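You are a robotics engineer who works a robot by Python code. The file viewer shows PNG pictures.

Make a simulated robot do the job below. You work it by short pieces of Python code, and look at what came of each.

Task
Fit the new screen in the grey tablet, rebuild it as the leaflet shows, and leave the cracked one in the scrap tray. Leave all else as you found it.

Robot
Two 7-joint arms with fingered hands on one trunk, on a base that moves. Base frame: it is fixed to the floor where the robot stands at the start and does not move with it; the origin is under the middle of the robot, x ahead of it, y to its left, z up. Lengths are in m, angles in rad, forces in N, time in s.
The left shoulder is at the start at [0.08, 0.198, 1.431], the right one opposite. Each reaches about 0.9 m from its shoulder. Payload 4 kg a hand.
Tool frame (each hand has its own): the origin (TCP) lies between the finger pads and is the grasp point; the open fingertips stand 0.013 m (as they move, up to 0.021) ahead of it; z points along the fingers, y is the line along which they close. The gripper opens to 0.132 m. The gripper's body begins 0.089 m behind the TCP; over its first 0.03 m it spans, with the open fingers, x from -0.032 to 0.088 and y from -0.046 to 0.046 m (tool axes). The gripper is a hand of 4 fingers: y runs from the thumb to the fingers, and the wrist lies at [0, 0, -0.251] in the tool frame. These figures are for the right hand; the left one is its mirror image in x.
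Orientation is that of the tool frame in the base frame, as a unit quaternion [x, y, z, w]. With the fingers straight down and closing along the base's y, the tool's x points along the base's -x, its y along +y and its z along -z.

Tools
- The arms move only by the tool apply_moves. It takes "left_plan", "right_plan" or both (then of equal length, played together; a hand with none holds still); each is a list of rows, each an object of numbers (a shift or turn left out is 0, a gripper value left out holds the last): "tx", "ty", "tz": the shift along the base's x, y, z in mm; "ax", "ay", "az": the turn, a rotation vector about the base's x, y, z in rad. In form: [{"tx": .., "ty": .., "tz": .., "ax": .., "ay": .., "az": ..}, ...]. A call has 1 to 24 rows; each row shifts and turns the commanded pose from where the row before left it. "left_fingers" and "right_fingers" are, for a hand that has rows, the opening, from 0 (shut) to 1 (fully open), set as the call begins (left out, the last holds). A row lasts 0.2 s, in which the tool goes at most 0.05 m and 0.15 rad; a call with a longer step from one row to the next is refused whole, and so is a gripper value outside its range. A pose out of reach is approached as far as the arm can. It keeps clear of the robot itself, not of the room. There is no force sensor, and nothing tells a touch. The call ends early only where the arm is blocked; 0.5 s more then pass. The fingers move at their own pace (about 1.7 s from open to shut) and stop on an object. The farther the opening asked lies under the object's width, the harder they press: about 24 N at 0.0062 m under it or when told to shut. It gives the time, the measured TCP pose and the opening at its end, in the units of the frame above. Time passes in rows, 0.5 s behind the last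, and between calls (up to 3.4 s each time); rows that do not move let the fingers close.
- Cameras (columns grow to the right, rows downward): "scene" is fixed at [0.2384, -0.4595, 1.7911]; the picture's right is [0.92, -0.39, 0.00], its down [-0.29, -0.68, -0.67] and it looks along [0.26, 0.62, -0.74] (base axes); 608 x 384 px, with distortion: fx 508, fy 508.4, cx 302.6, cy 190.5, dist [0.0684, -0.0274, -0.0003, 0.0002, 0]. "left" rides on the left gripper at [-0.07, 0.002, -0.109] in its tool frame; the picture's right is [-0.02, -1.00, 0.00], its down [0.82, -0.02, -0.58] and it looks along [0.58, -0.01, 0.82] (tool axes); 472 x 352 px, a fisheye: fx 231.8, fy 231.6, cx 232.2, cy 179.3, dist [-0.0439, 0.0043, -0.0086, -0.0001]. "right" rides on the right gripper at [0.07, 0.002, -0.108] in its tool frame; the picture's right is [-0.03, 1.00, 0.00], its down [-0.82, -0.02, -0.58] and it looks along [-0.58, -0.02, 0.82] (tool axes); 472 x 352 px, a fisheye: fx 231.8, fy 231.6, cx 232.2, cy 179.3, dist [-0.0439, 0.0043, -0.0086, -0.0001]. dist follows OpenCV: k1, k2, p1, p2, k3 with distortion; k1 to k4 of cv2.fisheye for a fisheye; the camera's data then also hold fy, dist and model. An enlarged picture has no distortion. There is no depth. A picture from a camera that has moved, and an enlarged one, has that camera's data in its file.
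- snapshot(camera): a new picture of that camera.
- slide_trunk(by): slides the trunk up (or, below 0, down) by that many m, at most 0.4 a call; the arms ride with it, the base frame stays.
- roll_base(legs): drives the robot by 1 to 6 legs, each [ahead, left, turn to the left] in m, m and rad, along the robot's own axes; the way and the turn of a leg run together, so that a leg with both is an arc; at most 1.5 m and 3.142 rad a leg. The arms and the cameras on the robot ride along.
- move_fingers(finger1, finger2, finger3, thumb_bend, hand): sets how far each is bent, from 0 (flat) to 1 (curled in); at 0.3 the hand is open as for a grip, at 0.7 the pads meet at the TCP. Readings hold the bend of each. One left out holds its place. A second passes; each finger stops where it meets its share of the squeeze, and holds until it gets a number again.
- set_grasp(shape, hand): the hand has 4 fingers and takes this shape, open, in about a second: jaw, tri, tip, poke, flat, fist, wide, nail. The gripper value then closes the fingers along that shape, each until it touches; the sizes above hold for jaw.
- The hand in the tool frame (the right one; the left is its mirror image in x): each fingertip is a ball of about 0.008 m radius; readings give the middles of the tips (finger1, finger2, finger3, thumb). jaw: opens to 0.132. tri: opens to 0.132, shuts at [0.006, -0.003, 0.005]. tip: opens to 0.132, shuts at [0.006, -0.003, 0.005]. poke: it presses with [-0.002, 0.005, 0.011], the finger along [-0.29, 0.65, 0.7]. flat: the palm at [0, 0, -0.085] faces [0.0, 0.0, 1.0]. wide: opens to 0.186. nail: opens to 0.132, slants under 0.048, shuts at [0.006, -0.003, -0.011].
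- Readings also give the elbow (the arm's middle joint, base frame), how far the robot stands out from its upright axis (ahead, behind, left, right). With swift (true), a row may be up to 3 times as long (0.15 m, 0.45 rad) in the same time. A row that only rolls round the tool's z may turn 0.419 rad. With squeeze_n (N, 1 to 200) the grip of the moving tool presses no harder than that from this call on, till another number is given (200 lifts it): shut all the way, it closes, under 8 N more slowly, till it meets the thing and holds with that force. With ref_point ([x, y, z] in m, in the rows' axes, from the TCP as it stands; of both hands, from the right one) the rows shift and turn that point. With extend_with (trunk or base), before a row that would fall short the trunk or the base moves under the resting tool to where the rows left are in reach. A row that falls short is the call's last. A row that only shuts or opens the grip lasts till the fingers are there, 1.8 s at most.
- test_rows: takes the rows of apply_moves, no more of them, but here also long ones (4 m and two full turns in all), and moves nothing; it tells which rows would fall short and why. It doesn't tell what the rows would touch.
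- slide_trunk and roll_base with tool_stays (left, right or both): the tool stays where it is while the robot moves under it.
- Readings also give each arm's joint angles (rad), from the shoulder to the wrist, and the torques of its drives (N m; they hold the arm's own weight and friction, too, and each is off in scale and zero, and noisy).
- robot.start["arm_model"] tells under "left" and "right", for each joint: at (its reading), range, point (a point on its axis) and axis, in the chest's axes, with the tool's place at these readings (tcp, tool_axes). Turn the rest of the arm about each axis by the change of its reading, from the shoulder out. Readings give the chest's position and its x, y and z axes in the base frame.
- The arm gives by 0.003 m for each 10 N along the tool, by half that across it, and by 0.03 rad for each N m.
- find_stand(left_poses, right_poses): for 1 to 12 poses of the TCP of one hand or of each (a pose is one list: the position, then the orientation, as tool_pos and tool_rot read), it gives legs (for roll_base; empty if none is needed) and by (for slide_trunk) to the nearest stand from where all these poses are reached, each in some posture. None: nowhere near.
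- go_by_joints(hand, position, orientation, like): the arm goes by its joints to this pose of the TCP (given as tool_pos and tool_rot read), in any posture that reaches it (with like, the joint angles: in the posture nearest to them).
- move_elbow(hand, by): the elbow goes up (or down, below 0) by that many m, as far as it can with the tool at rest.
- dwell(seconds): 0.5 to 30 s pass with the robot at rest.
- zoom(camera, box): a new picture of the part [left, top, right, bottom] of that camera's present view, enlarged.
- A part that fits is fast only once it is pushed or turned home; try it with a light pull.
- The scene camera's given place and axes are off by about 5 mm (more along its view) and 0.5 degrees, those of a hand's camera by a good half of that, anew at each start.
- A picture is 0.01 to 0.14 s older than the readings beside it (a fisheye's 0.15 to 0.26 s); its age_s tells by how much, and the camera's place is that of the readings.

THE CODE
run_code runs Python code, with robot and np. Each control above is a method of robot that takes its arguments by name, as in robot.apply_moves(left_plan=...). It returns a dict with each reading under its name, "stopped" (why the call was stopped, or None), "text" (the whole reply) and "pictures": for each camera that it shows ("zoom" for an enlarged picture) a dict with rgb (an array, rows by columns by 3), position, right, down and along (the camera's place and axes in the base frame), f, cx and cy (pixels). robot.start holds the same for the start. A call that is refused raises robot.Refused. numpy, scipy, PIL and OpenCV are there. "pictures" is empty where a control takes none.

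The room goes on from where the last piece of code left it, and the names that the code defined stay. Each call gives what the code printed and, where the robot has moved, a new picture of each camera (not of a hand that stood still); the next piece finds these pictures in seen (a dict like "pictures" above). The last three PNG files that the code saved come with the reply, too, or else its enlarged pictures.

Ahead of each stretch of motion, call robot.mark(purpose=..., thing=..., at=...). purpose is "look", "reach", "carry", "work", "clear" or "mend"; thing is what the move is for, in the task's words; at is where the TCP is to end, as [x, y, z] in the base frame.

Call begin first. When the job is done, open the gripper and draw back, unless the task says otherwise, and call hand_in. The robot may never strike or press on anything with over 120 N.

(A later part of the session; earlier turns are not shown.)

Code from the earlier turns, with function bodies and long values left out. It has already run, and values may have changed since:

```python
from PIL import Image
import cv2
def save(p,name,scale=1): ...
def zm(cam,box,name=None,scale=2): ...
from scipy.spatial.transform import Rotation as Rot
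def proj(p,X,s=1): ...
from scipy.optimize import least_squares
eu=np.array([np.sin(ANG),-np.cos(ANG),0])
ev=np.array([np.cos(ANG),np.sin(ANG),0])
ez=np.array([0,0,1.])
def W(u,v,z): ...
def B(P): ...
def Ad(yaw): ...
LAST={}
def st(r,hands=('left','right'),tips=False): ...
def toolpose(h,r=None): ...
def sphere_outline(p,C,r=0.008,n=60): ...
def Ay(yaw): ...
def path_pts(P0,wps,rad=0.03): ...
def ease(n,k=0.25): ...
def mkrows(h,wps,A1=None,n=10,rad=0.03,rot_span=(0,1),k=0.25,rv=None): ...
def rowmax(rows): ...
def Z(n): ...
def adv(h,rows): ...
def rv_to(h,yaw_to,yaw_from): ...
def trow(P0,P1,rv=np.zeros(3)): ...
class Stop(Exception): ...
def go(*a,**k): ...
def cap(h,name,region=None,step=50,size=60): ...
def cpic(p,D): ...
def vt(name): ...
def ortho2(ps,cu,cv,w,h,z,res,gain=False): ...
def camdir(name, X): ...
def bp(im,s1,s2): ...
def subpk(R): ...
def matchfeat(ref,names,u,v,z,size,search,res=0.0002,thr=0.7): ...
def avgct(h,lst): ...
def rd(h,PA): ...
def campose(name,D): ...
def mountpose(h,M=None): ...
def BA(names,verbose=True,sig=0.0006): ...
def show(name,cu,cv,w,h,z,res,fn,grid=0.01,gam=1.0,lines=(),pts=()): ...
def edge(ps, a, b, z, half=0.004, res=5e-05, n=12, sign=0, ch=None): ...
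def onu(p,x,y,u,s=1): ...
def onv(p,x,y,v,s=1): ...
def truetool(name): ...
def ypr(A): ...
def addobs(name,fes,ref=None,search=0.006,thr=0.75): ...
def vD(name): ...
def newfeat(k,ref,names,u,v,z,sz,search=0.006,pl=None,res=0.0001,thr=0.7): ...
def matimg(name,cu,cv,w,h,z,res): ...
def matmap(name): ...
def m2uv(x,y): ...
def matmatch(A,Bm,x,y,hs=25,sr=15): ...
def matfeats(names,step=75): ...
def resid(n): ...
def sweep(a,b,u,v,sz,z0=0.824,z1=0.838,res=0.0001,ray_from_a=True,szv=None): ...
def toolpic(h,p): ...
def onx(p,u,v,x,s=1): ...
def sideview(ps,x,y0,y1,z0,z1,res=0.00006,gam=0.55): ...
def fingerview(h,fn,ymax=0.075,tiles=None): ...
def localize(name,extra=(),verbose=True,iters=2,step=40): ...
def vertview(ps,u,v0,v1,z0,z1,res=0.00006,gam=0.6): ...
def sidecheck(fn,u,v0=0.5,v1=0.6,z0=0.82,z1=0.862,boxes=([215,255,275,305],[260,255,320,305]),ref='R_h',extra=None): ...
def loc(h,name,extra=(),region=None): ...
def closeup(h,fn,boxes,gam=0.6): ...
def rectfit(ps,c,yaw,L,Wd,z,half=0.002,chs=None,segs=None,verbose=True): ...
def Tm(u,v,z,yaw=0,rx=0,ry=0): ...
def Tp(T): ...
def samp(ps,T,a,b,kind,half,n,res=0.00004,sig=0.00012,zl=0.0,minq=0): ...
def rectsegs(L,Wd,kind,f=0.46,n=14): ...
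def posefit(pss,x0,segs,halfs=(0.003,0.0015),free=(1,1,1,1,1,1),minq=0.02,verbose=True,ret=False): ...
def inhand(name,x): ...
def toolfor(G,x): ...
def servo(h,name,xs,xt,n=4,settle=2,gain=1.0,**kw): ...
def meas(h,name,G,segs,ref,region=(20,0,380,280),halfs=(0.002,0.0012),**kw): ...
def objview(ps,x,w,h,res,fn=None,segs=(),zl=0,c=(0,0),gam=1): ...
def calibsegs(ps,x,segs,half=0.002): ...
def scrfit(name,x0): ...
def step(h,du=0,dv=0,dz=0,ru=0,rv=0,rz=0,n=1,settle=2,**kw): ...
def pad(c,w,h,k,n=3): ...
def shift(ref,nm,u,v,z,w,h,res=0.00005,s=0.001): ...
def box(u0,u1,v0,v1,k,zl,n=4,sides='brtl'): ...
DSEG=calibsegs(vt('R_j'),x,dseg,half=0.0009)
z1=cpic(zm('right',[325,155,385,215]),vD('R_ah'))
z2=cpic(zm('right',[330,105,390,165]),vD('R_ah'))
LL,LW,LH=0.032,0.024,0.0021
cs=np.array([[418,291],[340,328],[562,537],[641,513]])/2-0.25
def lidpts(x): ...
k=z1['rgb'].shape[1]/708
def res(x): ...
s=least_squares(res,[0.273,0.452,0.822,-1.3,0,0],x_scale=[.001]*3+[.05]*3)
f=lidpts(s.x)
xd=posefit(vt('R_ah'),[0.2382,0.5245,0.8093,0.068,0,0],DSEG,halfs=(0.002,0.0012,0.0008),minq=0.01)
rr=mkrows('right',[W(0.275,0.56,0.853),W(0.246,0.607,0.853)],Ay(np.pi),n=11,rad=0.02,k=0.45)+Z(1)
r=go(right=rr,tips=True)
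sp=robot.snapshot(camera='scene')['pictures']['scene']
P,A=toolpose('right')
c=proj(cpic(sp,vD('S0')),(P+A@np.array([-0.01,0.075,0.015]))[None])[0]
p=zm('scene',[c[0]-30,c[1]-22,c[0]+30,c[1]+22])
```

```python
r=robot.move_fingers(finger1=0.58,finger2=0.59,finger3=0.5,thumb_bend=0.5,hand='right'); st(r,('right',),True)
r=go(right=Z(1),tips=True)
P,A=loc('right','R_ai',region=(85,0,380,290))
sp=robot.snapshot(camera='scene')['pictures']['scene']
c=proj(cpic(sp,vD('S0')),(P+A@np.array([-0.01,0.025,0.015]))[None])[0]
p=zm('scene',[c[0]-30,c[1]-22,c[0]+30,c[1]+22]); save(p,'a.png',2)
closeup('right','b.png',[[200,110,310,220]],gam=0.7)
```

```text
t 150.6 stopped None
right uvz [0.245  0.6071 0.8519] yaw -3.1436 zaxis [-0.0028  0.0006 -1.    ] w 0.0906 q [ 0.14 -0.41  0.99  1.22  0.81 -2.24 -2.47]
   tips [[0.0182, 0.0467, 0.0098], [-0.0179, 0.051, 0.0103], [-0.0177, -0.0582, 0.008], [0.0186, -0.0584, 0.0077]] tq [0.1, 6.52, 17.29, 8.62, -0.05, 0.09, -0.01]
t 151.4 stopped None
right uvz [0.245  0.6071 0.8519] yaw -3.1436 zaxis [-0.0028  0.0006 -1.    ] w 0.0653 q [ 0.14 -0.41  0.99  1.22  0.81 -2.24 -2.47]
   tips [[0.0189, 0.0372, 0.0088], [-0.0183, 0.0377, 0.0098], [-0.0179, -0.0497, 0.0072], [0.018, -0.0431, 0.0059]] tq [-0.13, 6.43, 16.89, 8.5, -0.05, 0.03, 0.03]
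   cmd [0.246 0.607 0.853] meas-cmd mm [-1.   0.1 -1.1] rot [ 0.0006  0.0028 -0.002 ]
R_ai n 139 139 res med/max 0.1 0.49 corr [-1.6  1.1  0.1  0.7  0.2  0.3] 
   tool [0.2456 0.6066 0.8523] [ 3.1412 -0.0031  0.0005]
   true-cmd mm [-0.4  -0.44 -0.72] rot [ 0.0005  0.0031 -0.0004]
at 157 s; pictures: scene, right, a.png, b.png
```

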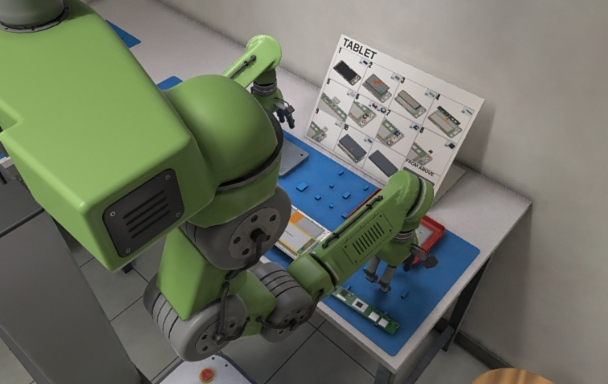

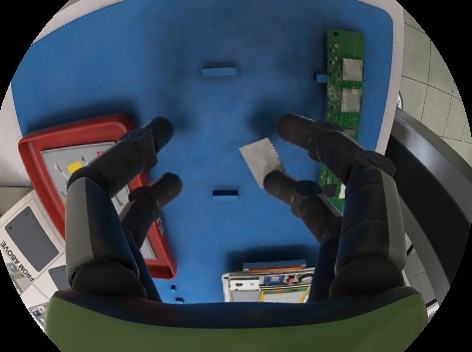

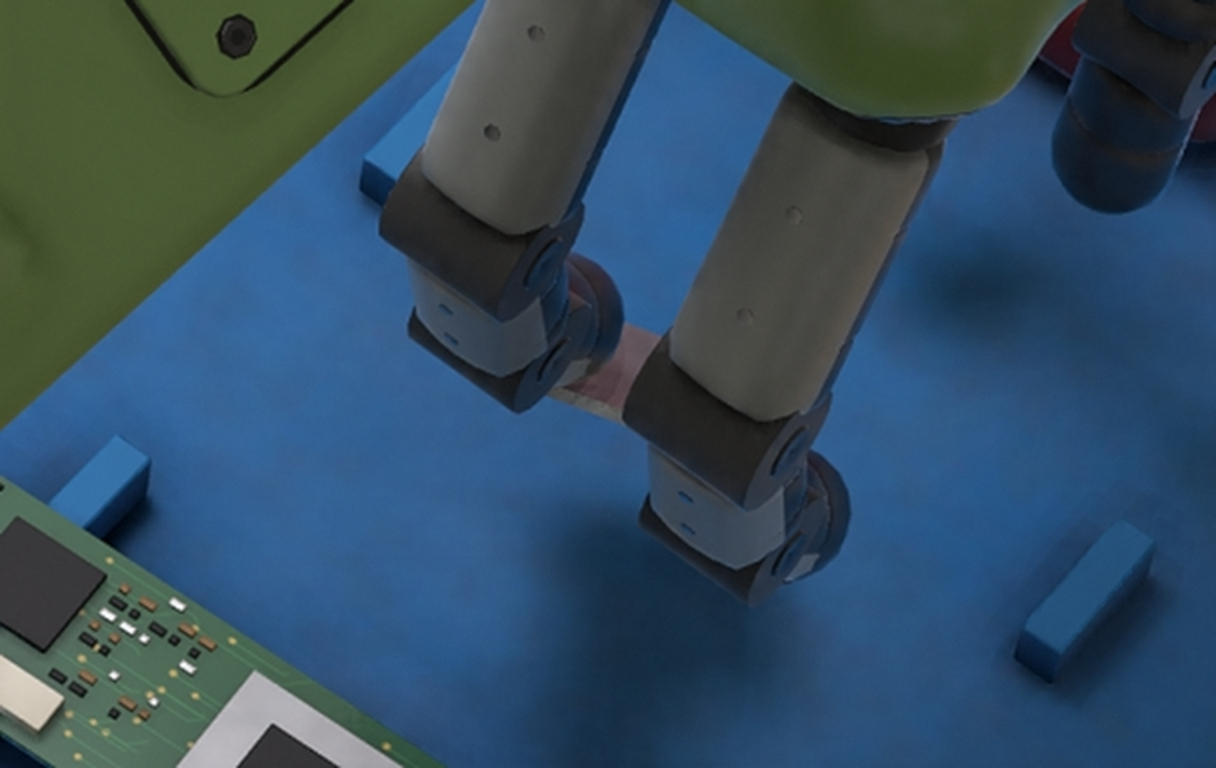

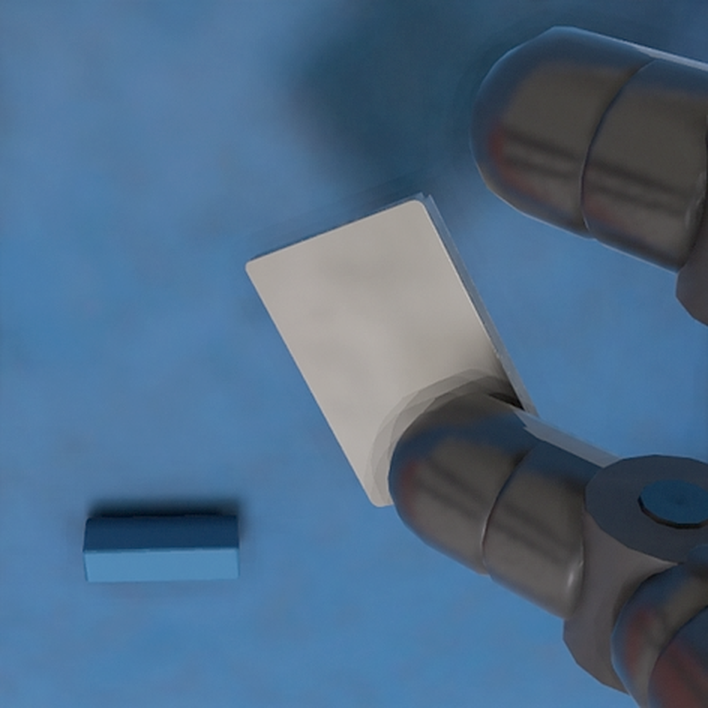

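```python
print(robot.test_rows(right_plan=[dict(tz=0.)])['text'])
z1=cpic(zm('right',[200,110,310,220]),vD('R_ai')); k=z1['rgb'].shape[1]/708
P,A=truetool('R_ai')
cs=np.array([[246,264],[425,196],[374,508]])*k
def res(x):
    f=lidpts(x); e=list((proj(z1,f([[LL/2,LW/2,0],[LL/2,-LW/2,0],[-LL/2,LW/2,0]]))-cs).ravel())
    ln=proj(z1,f([[LL/2,-LW/2,0],[-LL/2,-LW/2,0]])); d=ln[1]-ln[0]; d/=np.linalg.norm(d)
    q=np.array([505,380])*k-ln[0]; e.append(q[0]*d[1]-q[1]*d[0])
    return np.array(e)
s=least_squares(res,[0.235,0.59,0.83,-0.7,0,0.5],x_scale=[.001]*3+[.05]*3); print(s.x,np.round(s.fun,1))
f=lidpts(s.x)
for q in [[-LL/2,-LW/2,0],[LL/2,-LW/2,0],[-LL/2,LW/2,0],[LL/2,LW/2,0]]: print(B(f([q])[0]),'tool',A.T@(f([q])[0]-P))
n=B(f([[0,0,1]])[0]-f([[0,0,0]])[0]); print('normal',n,np.degrees(np.arccos(n[2])))
fingerview('right','a.png',ymax=0.06,tiles=[zm('right',[x,y,x+60,y+60]) for x in (110,160,205,250,300) for y in (100,150,190)])
```

```text
every row is in reach
right fingertips at the last pose, as now bent (base frame): [[0.635, 0.004, 0.848], [0.621, 0.037, 0.848], [0.683, 0.066, 0.848], [0.698, 0.033, 0.847]]
[ 0.2323  0.5884  0.8322 -0.5731  0.1654  0.5353] [ 0.9 -0.7 -1.5  1.  -1.1  0.5 -1.9]
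[0.225  0.5729 0.8425] tool [-0.0206  0.0336  0.0098]
[0.2522 0.5868 0.8331] tool [0.0067 0.0197 0.0191]
[0.2124 0.5899 0.8312] tool [-0.0331  0.0166  0.0212]
[0.2396 0.6038 0.8218] tool [-0.0059  0.0027  0.0305]
normal [0.0029 0.5556 0.8314] 33.75271412342613
at 157 s; pictures: scene, a.png
```

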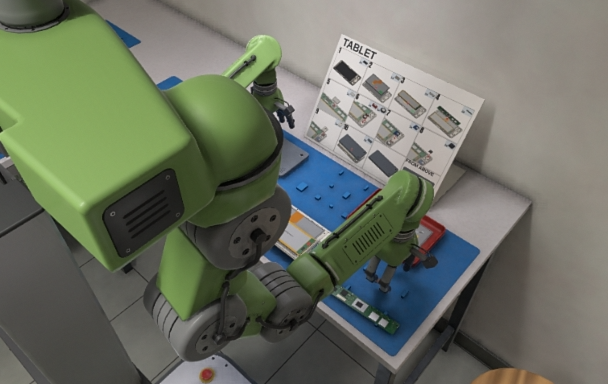

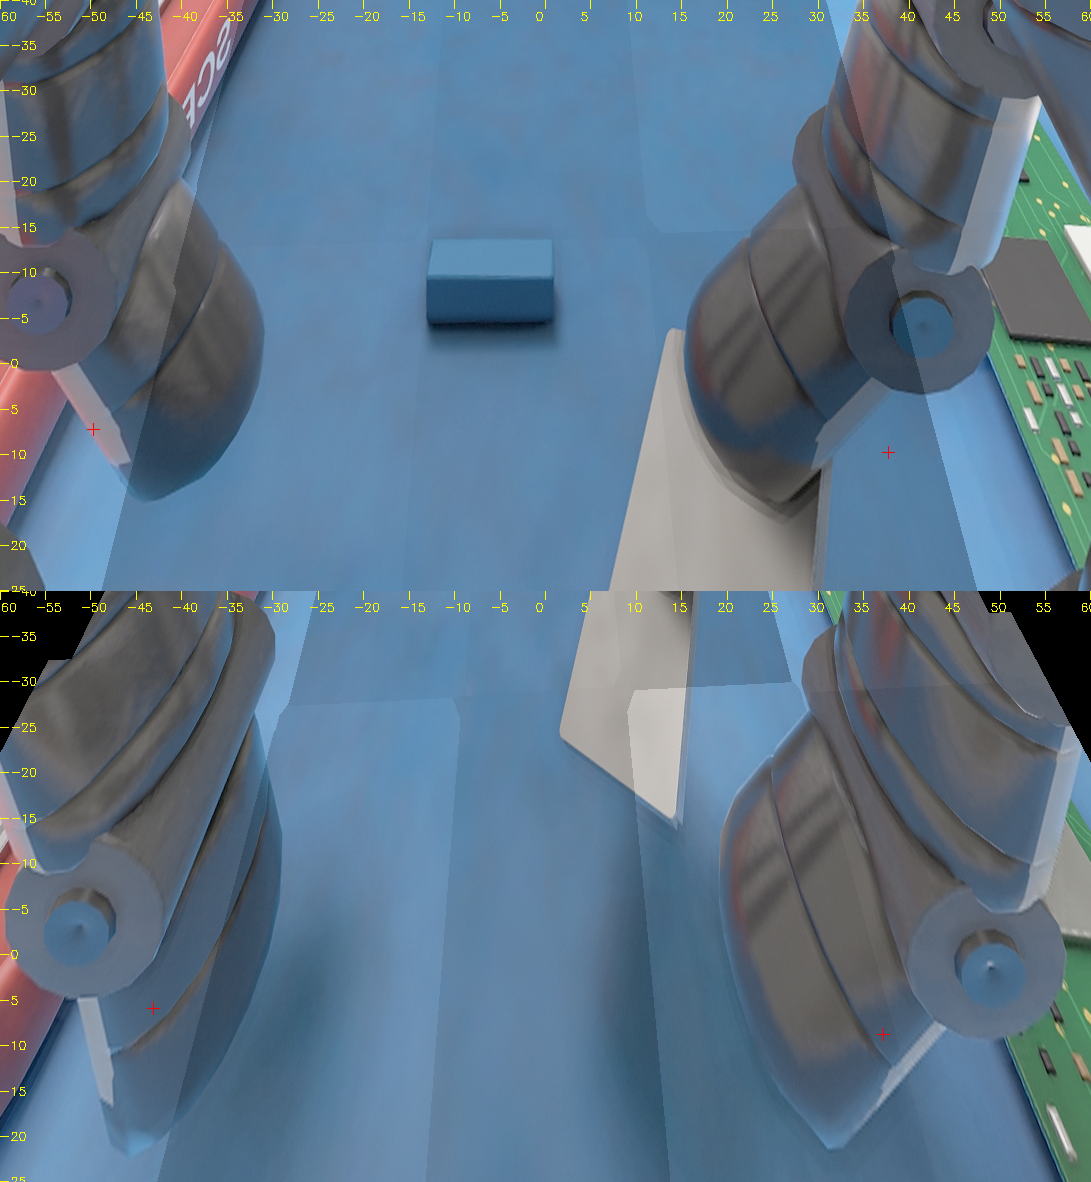

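```python
r=robot.move_fingers(finger3=0.6,thumb_bend=0.6,hand='right'); st(r,('right',),True)
rr=mkrows('right',[W(0.246,0.625,0.845),W(0.246,0.625,0.834),W(0.2455,0.6215,0.8172)],n=11,rad=0.006)+Z(2)
print(rowmax(rr))
r=go(right=rr,tips=True)
P,A=loc('right','R_aj',region=(85,0,380,290))
sp=robot.snapshot(camera='scene')['pictures']['scene']
c=proj(cpic(sp,vD('S0')),(P+A@np.array([-0.01,0.025,0.015]))[None])[0]
p=zm('scene',[c[0]-30,c[1]-22,c[0]+30,c[1]+22]); save(p,'a.png',2)
closeup('right','b.png',[[200,110,310,220]],gam=0.7)
```

```text
t 158.3 stopped None
right uvz [0.245  0.6071 0.8519] yaw -3.1436 zaxis [-0.0028  0.0006 -1.    ] w 0.0392 q [ 0.14 -0.41  0.99  1.22  0.81 -2.24 -2.47]
   tips [[0.0185, 0.0298, 0.0044], [-0.0191, 0.0263, 0.0055], [-0.0185, -0.0254, 0.0051], [0.0178, -0.0252, 0.0053]] tq [-0.34, 6.27, 16.92, 8.63, -0.06, 0.05, 0.01]
(np.float64(5.2634467087030306), np.float64(0.0))
t 161.3 stopped None
right uvz [0.2442 0.6214 0.8186] yaw -3.1409 zaxis [-0.0038  0.0023 -1.    ] w 0.0392 q [ 0.14 -0.31  0.87  1.15  0.73 -2.11 -2.55]
   tips [[0.0185, 0.0298, 0.0044], [-0.0177, 0.0262, 0.0059], [-0.0181, -0.0245, 0.0053], [0.0178, -0.0252, 0.0053]] tq [0.26, 6.51, 15.06, 7.62, -0.35, 0.12, -0.02]
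   cmd [0.2455 0.6215 0.8172] meas-cmd mm [-1.3 -0.1  1.4] rot [0.0023 0.0038 0.0007]
R_aj n 99 99 res med/max 0.1 0.59 corr [-0.2 -0.5 -1.4  0.   0.1  0.2] 
   tool [0.2461 0.6211 0.819 ] [-3.1405 -0.0033  0.001 ]
   true-cmd mm [ 0.57 -0.44  1.83] rot [0.001  0.0033 0.0011]
at 161 s; pictures: scene, right, a.png, b.png
```

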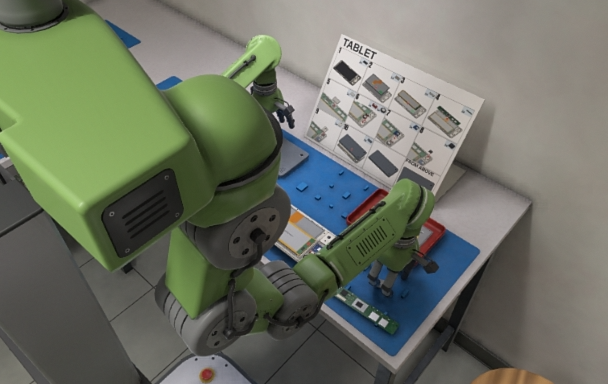

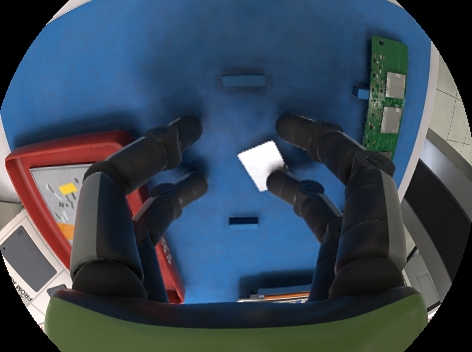

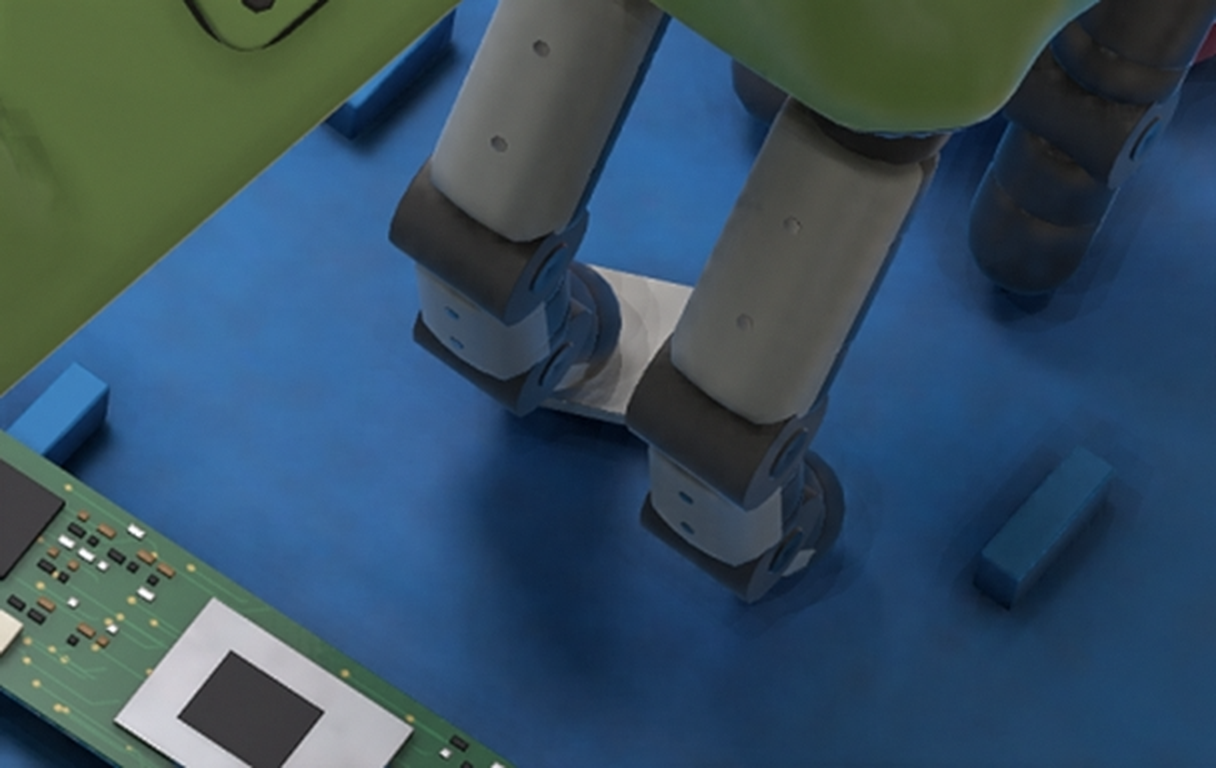

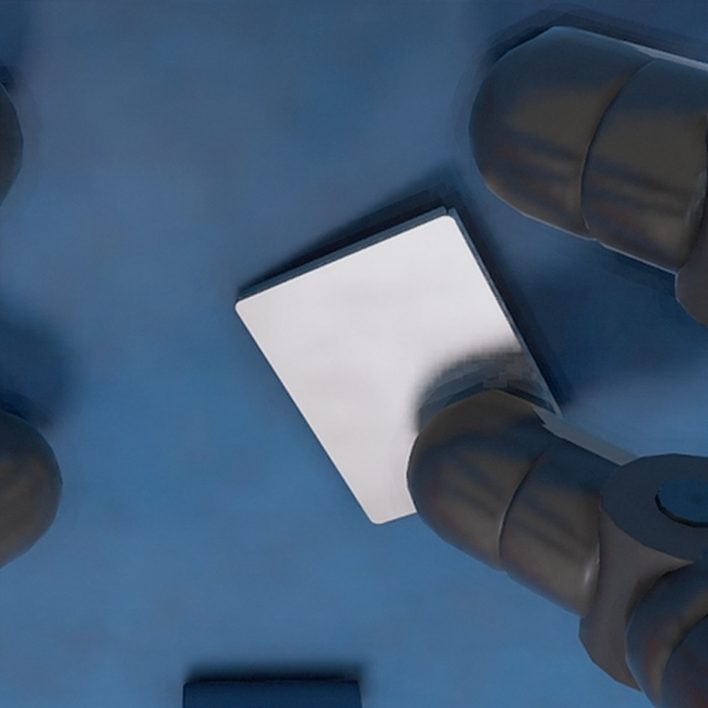

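```python
r=step('right',dz=-1.6,n=1,settle=0)
r=robot.move_fingers(finger2=0.40,hand='right'); st(r,('right',),True)
r=go(right=Z(2),tips=True)
P,A=loc('right','R_ak',region=(85,0,400,290))
sp=robot.snapshot(camera='scene')['pictures']['scene']
c=proj(cpic(sp,vD('S0')),(P+A@np.array([-0.01,0.045,0.015]))[None])[0]
p=zm('scene',[c[0]-30,c[1]-22,c[0]+30,c[1]+22]); save(p,'a.png',2)
closeup('right','b.png',[[230,110,350,230]],gam=0.7)
```

```text
t 161.8 stopped None
right uvz [0.2435 0.6211 0.8178] yaw -3.1409 zaxis [-0.0044 -0.0005 -1.    ] w 0.0392 q [ 0.14 -0.31  0.87  1.15  0.73 -2.11 -2.55]
   cmd [0.2455 0.6215 0.8156] meas-cmd mm [-2.  -0.4  2.2] rot [-0.0005  0.0044  0.0007]
t 163.1 stopped None
right uvz [0.2448 0.6222 0.8178] yaw -3.1436 zaxis [-0.0032  0.0051 -1.    ] w 0.0392 q [ 0.14 -0.31  0.87  1.15  0.72 -2.1  -2.56]
   tips [[0.0185, 0.0298, 0.0044], [-0.0177, 0.0356, 0.0047], [-0.0181, -0.0245, 0.0053], [0.0178, -0.0252, 0.0053]] tq [-0.32, 5.5, 14.2, 6.14, 0.15, -0.32, 0.0]
t 164.0 stopped None
right uvz [0.2446 0.6222 0.8177] yaw -3.1409 zaxis [-0.0044 -0.0005 -1.    ] w 0.0392 q [ 0.14 -0.31  0.87  1.15  0.72 -2.1  -2.56]
   tips [[0.0185, 0.0298, 0.0044], [-0.0176, 0.046, 0.005], [-0.0181, -0.0245, 0.0053], [0.0178, -0.0252, 0.0053]] tq [-0.02, 5.07, 13.92, 6.55, 0.08, -0.34, 0.06]
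   cmd [0.2455 0.6215 0.8156] meas-cmd mm [-0.9  0.7  2.1] rot [-0.0005  0.0044  0.0007]
R_ak n 108 108 res med/max 0.1 0.83 corr [ 0.3 -0.7 -0.9 -1.7  2.1 -0.1] 
   tool [0.2462 0.6224 0.8175] [ 3.1416 -0.0029  0.001 ]
   true-cmd mm [0.67 0.91 1.88] rot [ 0.001   0.0029 -0.    ]
at 164 s; pictures: scene, a.png, b.png
```

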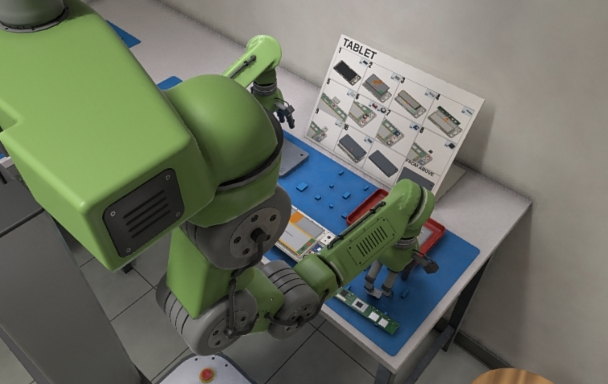

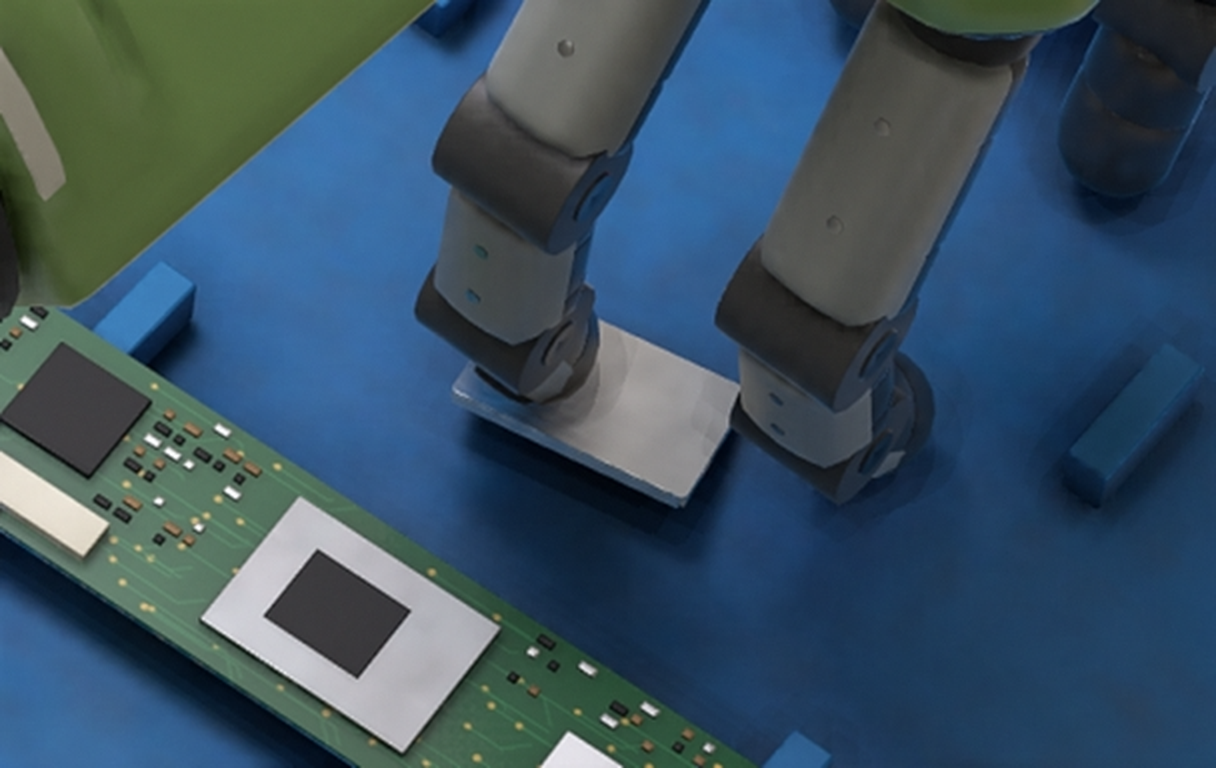

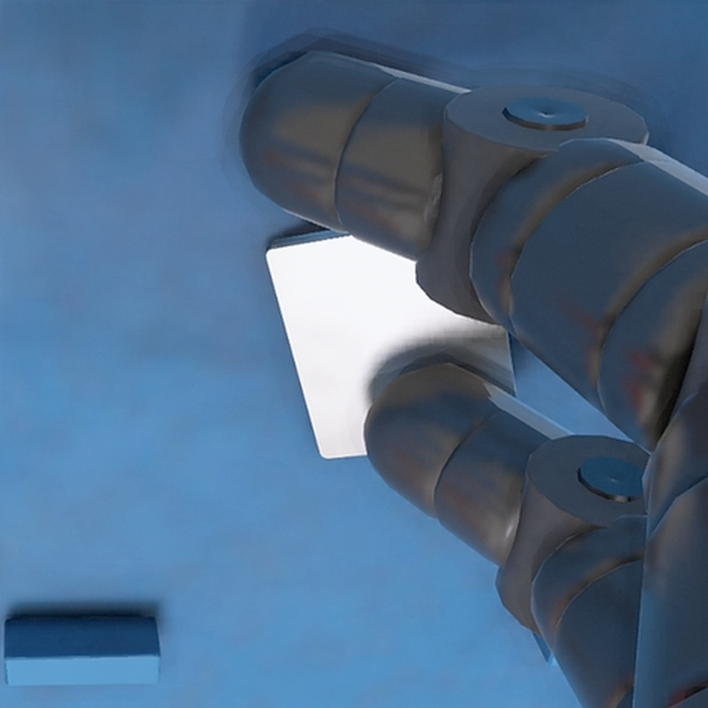

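```python
r=robot.dwell(seconds=1.5); st(r,('right',),True); print(LAST['right_bend'])
P,A=toolpose('right')
sp=robot.snapshot(camera='scene')['pictures']['scene']
c=proj(cpic(sp,vD('S0')),(P+A@np.array([-0.01,0.05,0.015]))[None])[0]
p=zm('scene',[c[0]-20,c[1]-14,c[0]+20,c[1]+14]); save(p,'a.png',2); SP=cpic(p,vD('S0'))
closeup('right','b.png',[[260,120,360,220]],gam=0.7)
```

```text
t 165.7 stopped None
right uvz [0.2444 0.6225 0.8183] yaw -3.1409 zaxis [-0.004  -0.0049 -1.    ] w 0.0392 q [ 0.14 -0.3   0.87  1.14  0.73 -2.11 -2.55]
   tips [[0.0185, 0.0298, 0.0044], [-0.0179, 0.0526, 0.0053], [-0.0181, -0.0245, 0.0053], [0.0178, -0.0252, 0.0053]] tq [-0.16, 3.43, 12.0, 6.31, -0.11, -0.37, -0.03]
[0.57, 0.43, 0.6, 0.6]
at 166 s; pictures: scene, a.png, b.png
```

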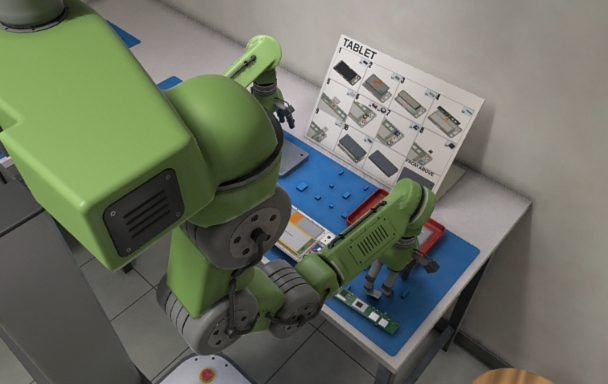

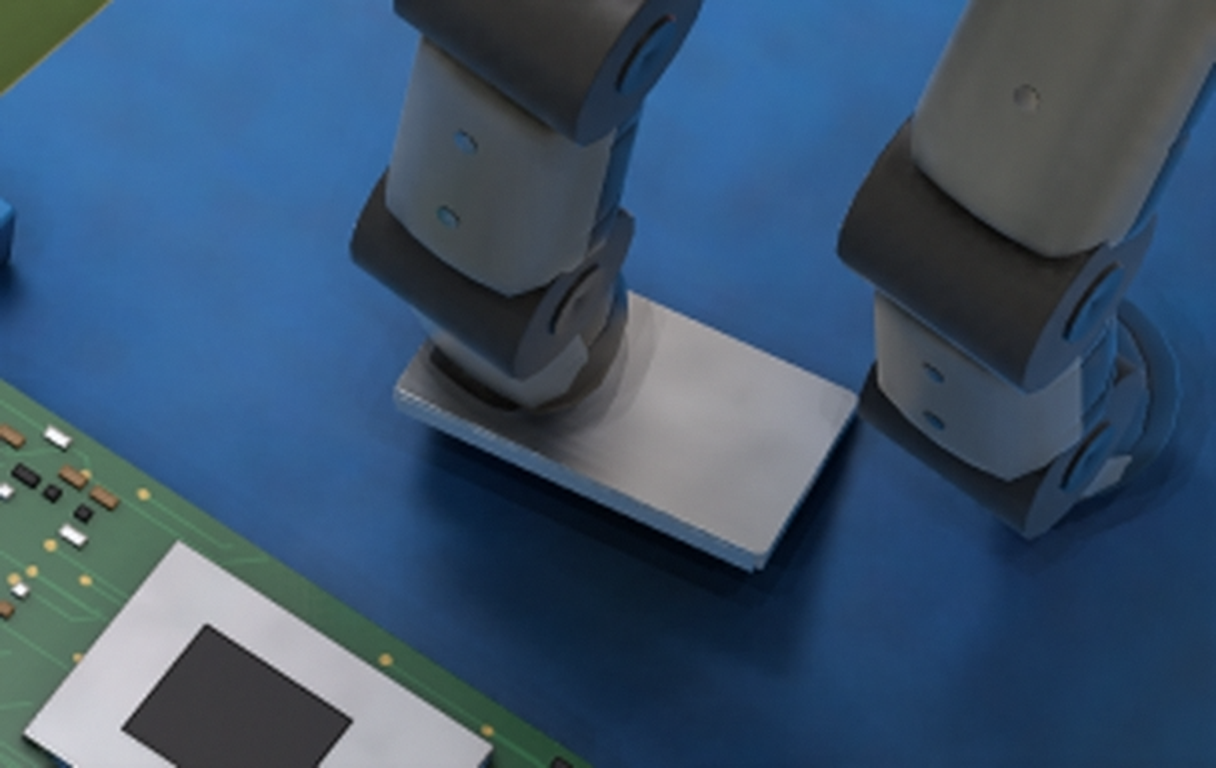

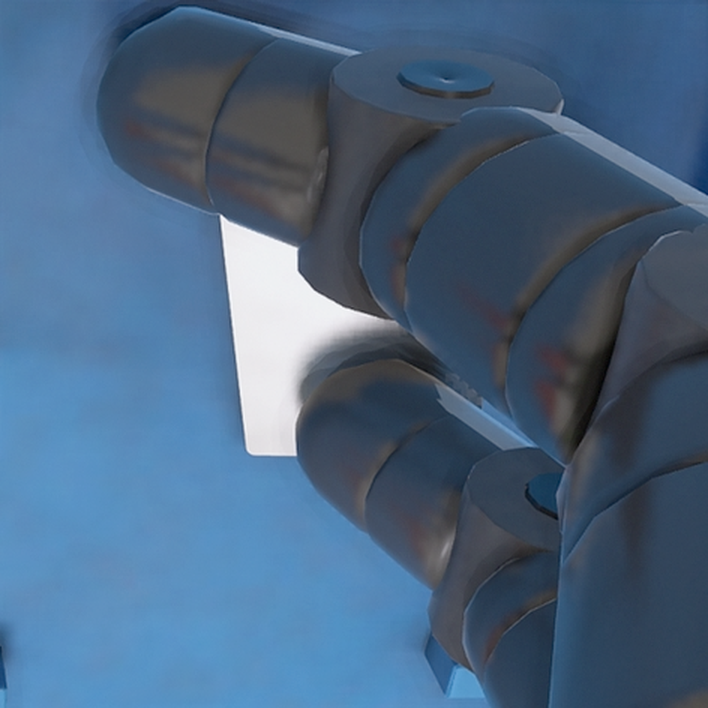

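```python
P,A=loc('right','R_al',region=(85,0,400,290))
z1=cpic(zm('right',[260,120,360,220]),vD('R_al')); k=z1['rgb'].shape[1]/708
print(SP['rgb'].shape)
ks=SP['rgb'].shape[1]/1216
cs=np.array([[393,393],[765,562],[861,400],[630,290]])*ks
def res(x):
    f=lidpts(x[:6]); e=list((proj(SP,f([[-LL/2,-LW/2,0],[LL/2,-LW/2,0],[LL/2,LW/2,0],[-LL/2,LW/2,0]]))+x[6:]-cs).ravel()/1.5)
    e+=list((proj(z1,f([[-LL/2,LW/2,0]]))[0]-np.array([247,456])*k))
    ln=proj(z1,f([[LL/2,LW/2,0],[-LL/2,LW/2,0]])); d=ln[1]-ln[0]; d/=np.linalg.norm(d)
    q=np.array([220,216])*k-ln[0]; e.append(q[0]*d[1]-q[1]*d[0])
    return np.r_[e,x[6:]/6]
s=least_squares(res,[0.236,0.575,0.804,-0.2,0,0.15,0,0],x_scale=[.001]*3+[.05]*3+[1,1]); print(s.x,np.round(s.fun,1))
f=lidpts(s.x[:6])
for q in [[-LL/2,-LW/2,0],[LL/2,-LW/2,0],[-LL/2,LW/2,0],[LL/2,LW/2,0]]: print(B(f([q])[0]))
n=B(f([[0,0,1]])[0]-f([[0,0,0]])[0]); print('normal',n,np.degrees(np.arccos(n[2])))
c=P+A@np.array(LAST['right_fingertips'][1]); print('ball',B(c),'dist to plane',(B(c)-s.x[:3])@n)
print([B(P+A@np.array(t)) for t in LAST['right_fingertips']])
ims=[]
for uu in (B(c)[0],):
    im,ff=vertview([cpic(zm('right',[280,150,350,220]),vD('R_al'))],uu,0.55,0.60,0.795,0.835,0.00005); cv2.circle(im,ff(B(c)[1],B(c)[2]),160,(255,0,0),1)
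Image.fromarray(im).save('a.png')
```

```text
R_al n 113 113 res med/max 0.09 0.97 corr [-0.7  1.6 -0.3  0.2 -0.1  0.7] 
   tool [0.2459 0.6226 0.8184] [-3.1411 -0.005  -0.0041]
   true-cmd mm [0.36 1.06 2.78] rot [-0.0041  0.005   0.0005]
(384, 608, 3)
[ 0.2338  0.5718  0.8076 -0.3626 -0.2185  0.1418 28.7546 24.9644] [  7.2   5.1   4.   -3.7  15.    3.5 -27.4  -6.  -10.3  -1.   -8.6   4.8
   4.2]
[0.2196 0.5579 0.809 ]
[0.2505 0.5635 0.815 ]
[0.2172 0.5801 0.8002]
[0.2481 0.5857 0.8062]
normal [-0.2366  0.3354  0.9119] 24.23244989605287
ball [0.228  0.5699 0.8134] dist to plane 0.006044486627913467
[array([0.2643, 0.5928, 0.814 ]), array([0.228 , 0.5699, 0.8134]), array([0.2277, 0.647 , 0.8131]), array([0.2636, 0.6477, 0.8129])]
at 166 s; pictures: a.png
```

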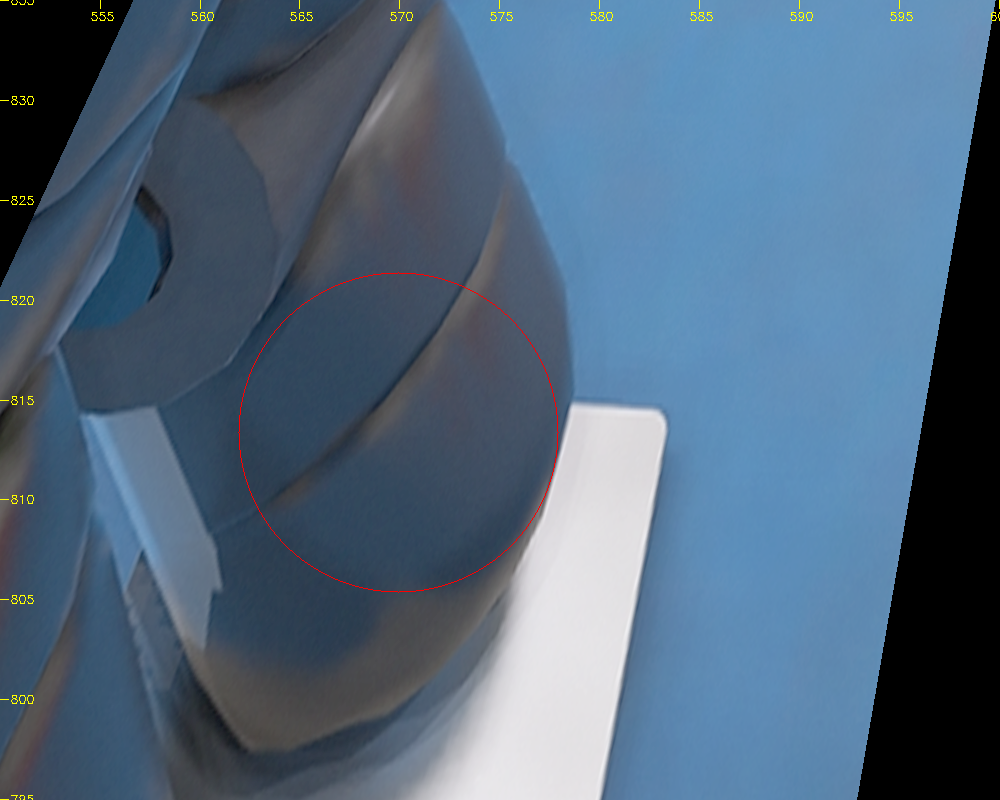

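```python
cs=np.array([[392,392],[766,562],[862,399]])*ks
def dl(p,a,b,q):
    ln=proj(p,np.array([a,b])); d=ln[1]-ln[0]; d/=np.linalg.norm(d); q=np.array(q)-ln[0]; return q[0]*d[1]-q[1]*d[0]
def res(x):
    f=lidpts(x[:6]); C=f([[-LL/2,-LW/2,0],[LL/2,-LW/2,0],[LL/2,LW/2,0],[-LL/2,LW/2,0]])
    e=list((proj(SP,C[:3])+x[6:]-cs).ravel()/1.0)
    e.append(dl(SP,C[2],C[3],np.array([632,291])*ks-x[6:])); e.append(dl(SP,C[0],C[3],np.array([428,343])*ks-x[6:]))
    e+=list((proj(z1,C[3:])[0]-np.array([247,456])*k)); e.append(dl(z1,C[2],C[3],np.array([220,216])*k))
    return np.r_[e,x[6:]/5]
s=least_squares(res,[0.236,0.572,0.804,-0.2,0,0.15,0,0],x_scale=[.001]*3+[.05]*3+[1,1]); print(s.x,np.round(s.fun,1))
f=lidpts(s.x[:6])
for q in [[-LL/2,-LW/2,0],[LL/2,-LW/2,0],[-LL/2,LW/2,0],[LL/2,LW/2,0]]: print(B(f([q])[0]))
n=B(f([[0,0,1]])[0]-f([[0,0,0]])[0]); print('normal',n,np.degrees(np.arccos(n[2])))
print('ball',B(c),'dist to plane',(B(c)-s.x[:3])@n)
cp=cpic(robot.snapshot(camera='scene')['pictures']['scene'],vD('S0')); q=proj(cp,W(0.226,0.565,0.806)[None])[0]
p=zm('scene',[q[0]-12,q[1]-8,q[0]+12,q[1]+8]); p=dict(p); p['rgb']=(255*(p['rgb']/255.)**0.55).astype(np.uint8); save(p,'a.png',2)
```

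```text
[ 0.2366  0.5716  0.8062 -0.3423 -0.0369  0.2305  0.6543  2.2922] [ 1.1 -0.  -0.6  0.3  0.6 -0.6 -0.7 -0.9  0.2 -0.1  0.1  0.1  0.5]
[0.2237 0.557  0.8103]
[0.2548 0.5643 0.8102]
[0.2185 0.5789 0.8022]
[0.2496 0.5863 0.8021]
normal [-0.0747  0.3284  0.9416] 19.679478087277424
ball [0.228  0.5699 0.8134] dist to plane 0.006865251963955398
at 166 s; pictures: a.png
```

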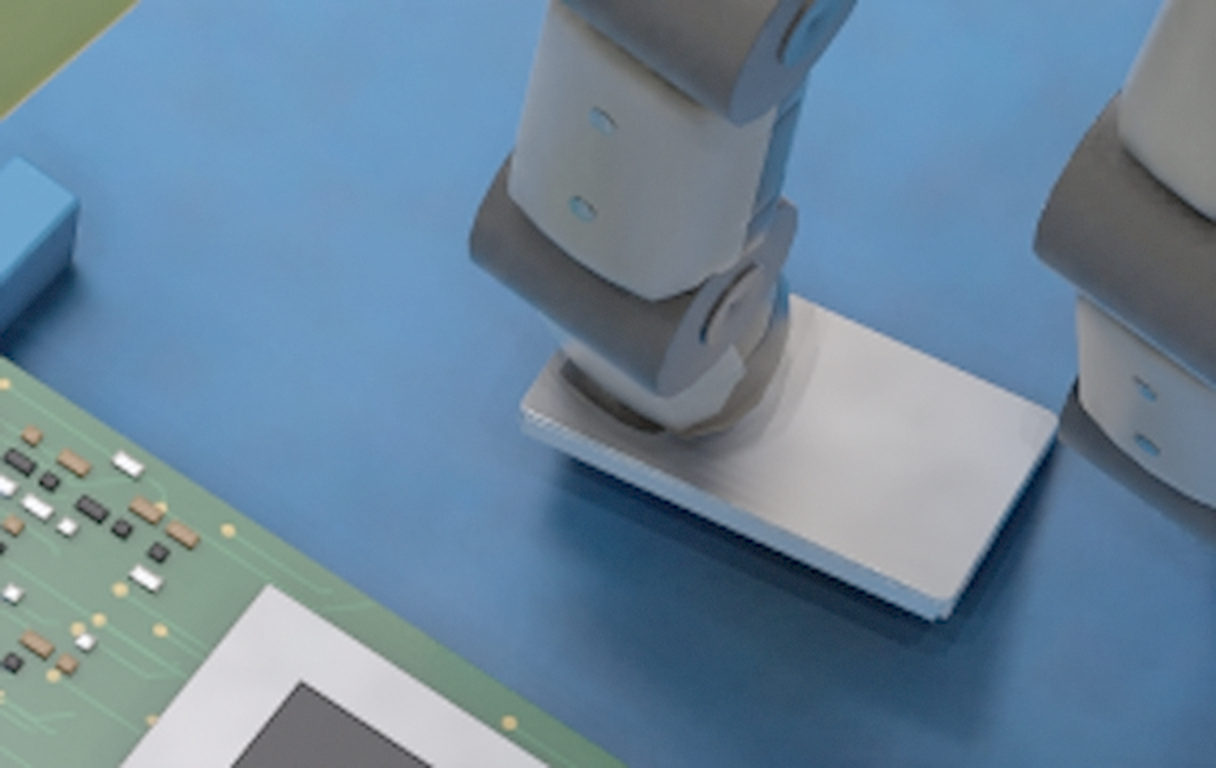

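```python
r=step('right',dz=-3.5,n=3,settle=3,tips=True); print(LAST['right_bend'])
p=zm('scene',[q[0]-14,q[1]-9,q[0]+18,q[1]+11]); SP=cpic(p,vD('S0')); p=dict(p); p['rgb']=(255*(p['rgb']/255.)**0.55).astype(np.uint8); save(p,'a.png',2)
closeup('right','b.png',[[260,120,360,220]],gam=0.7)
```

```text
t 167.2 stopped None
right uvz [0.2454 0.6222 0.8164] yaw -3.1391 zaxis [-0.0096 -0.0109 -0.9999] w 0.0392 q [ 0.14 -0.3   0.86  1.13  0.73 -2.12 -2.55]
   tips [[0.0185, 0.0298, 0.0044], [-0.018, 0.0525, 0.0048], [-0.0182, -0.0242, 0.0047], [0.0178, -0.0252, 0.0053]] tq [-0.57, 4.63, 11.44, 4.27, 0.1, 0.45, 0.05]
   cmd [0.2455 0.6215 0.8121] meas-cmd mm [-0.1  0.7  4.3] rot [-0.0109  0.0097  0.0024]
[0.57, 0.43, 0.6, 0.6]
at 167 s; pictures: scene, a.png, b.png
```

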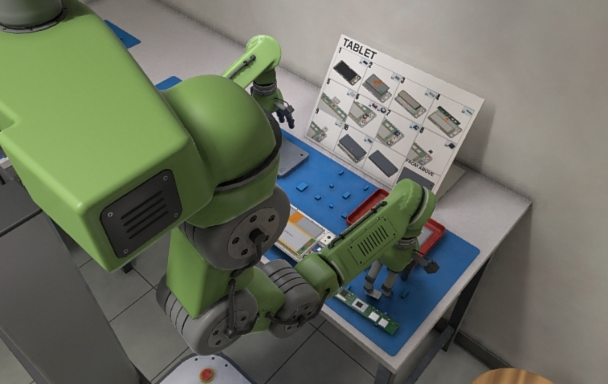

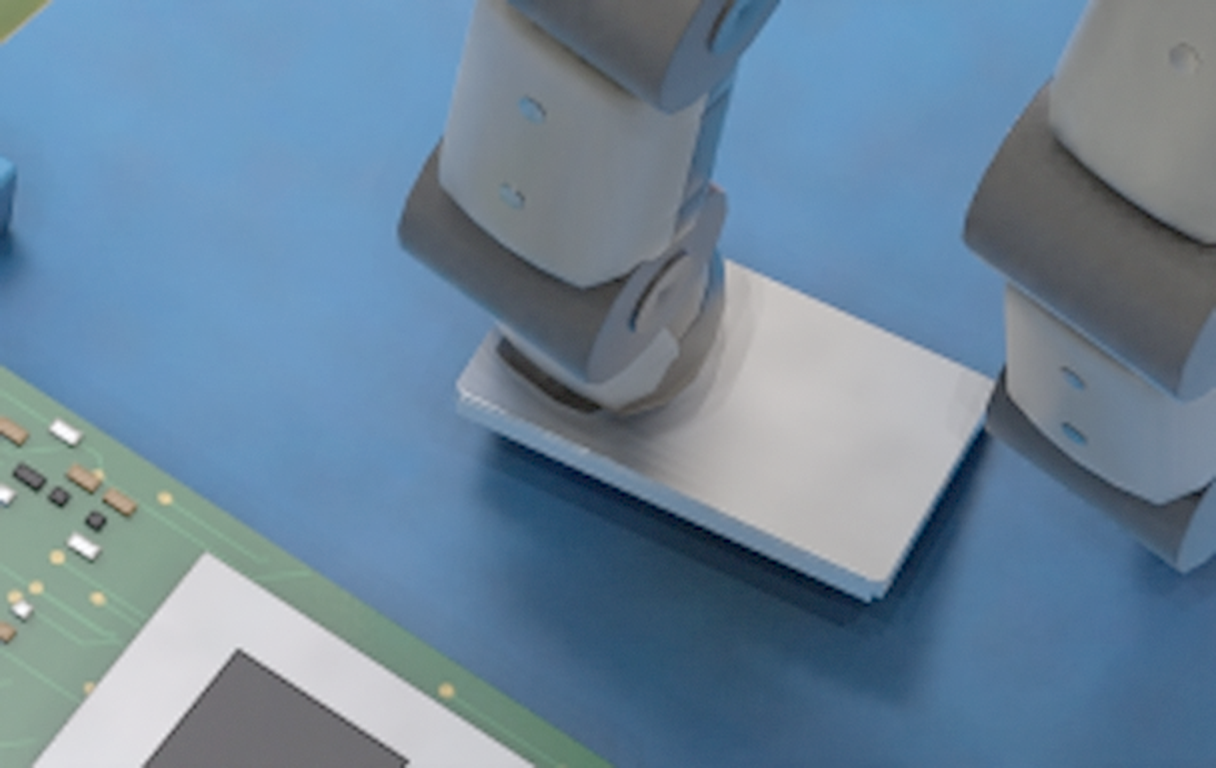

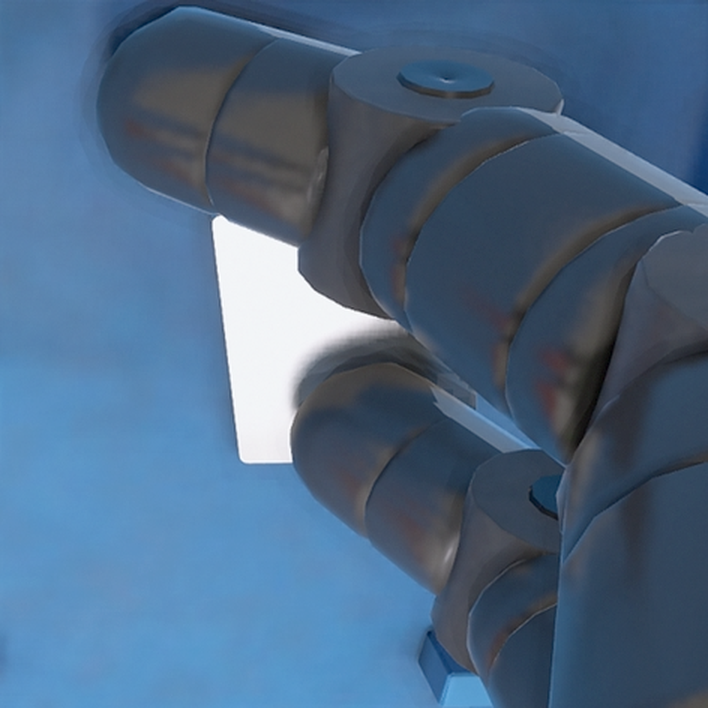

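```python
r=step('right',dz=3.6,dv=2.0,ru=0.05,n=2,settle=0,squeeze_n=30)
r=robot.move_fingers(finger2=0.3,finger3=0.68,thumb_bend=0.68,hand='right'); st(r,('right',),True)
y2=LAST['right_fingertips'][1][1]; y3=LAST['right_fingertips'][2][1]
p=zm('scene',[q[0]-14,q[1]-9,q[0]+18,q[1]+11]); SP=cpic(p,vD('S0')); p=dict(p); p['rgb']=(255*(p['rgb']/255.)**0.55).astype(np.uint8); save(p,'b.png',1.5)
if y3>-0.02 and y2>0.057:
    r=step('right',dv=11,n=5,settle=2,tips=True); print(LAST['right_bend'])
p=zm('scene',[q[0]-14,q[1]-9,q[0]+18,q[1]+11]); SP=cpic(p,vD('S0')); p=dict(p); p['rgb']=(255*(p['rgb']/255.)**0.55).astype(np.uint8); save(p,'a.png',2)
```

```text
t 168.1 stopped None
right uvz [0.2448 0.6235 0.8211] yaw -3.141 zaxis [-0.007   0.0406 -0.9992] w 0.0392 q [ 0.14 -0.34  0.86  1.19  0.71 -2.07 -2.58]
   cmd [0.2455 0.6235 0.8157] meas-cmd mm [-0.7 -0.   5.4] rot [-0.0094  0.0069  0.0009]
t 169.4 stopped None
right uvz [0.2459 0.6259 0.8219] yaw -3.1438 zaxis [-0.0092  0.0368 -0.9993] w 0.0259 q [ 0.15 -0.33  0.87  1.18  0.72 -2.08 -2.57]
   tips [[0.0185, 0.0298, 0.0044], [-0.0178, 0.0554, 0.0077], [-0.0178, -0.0119, 0.0049], [0.0172, -0.0117, 0.005]] tq [0.04, 2.18, 7.52, 2.91, -0.28, 0.26, 0.03]
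at 169 s; pictures: scene, right, b.png, a.png
```

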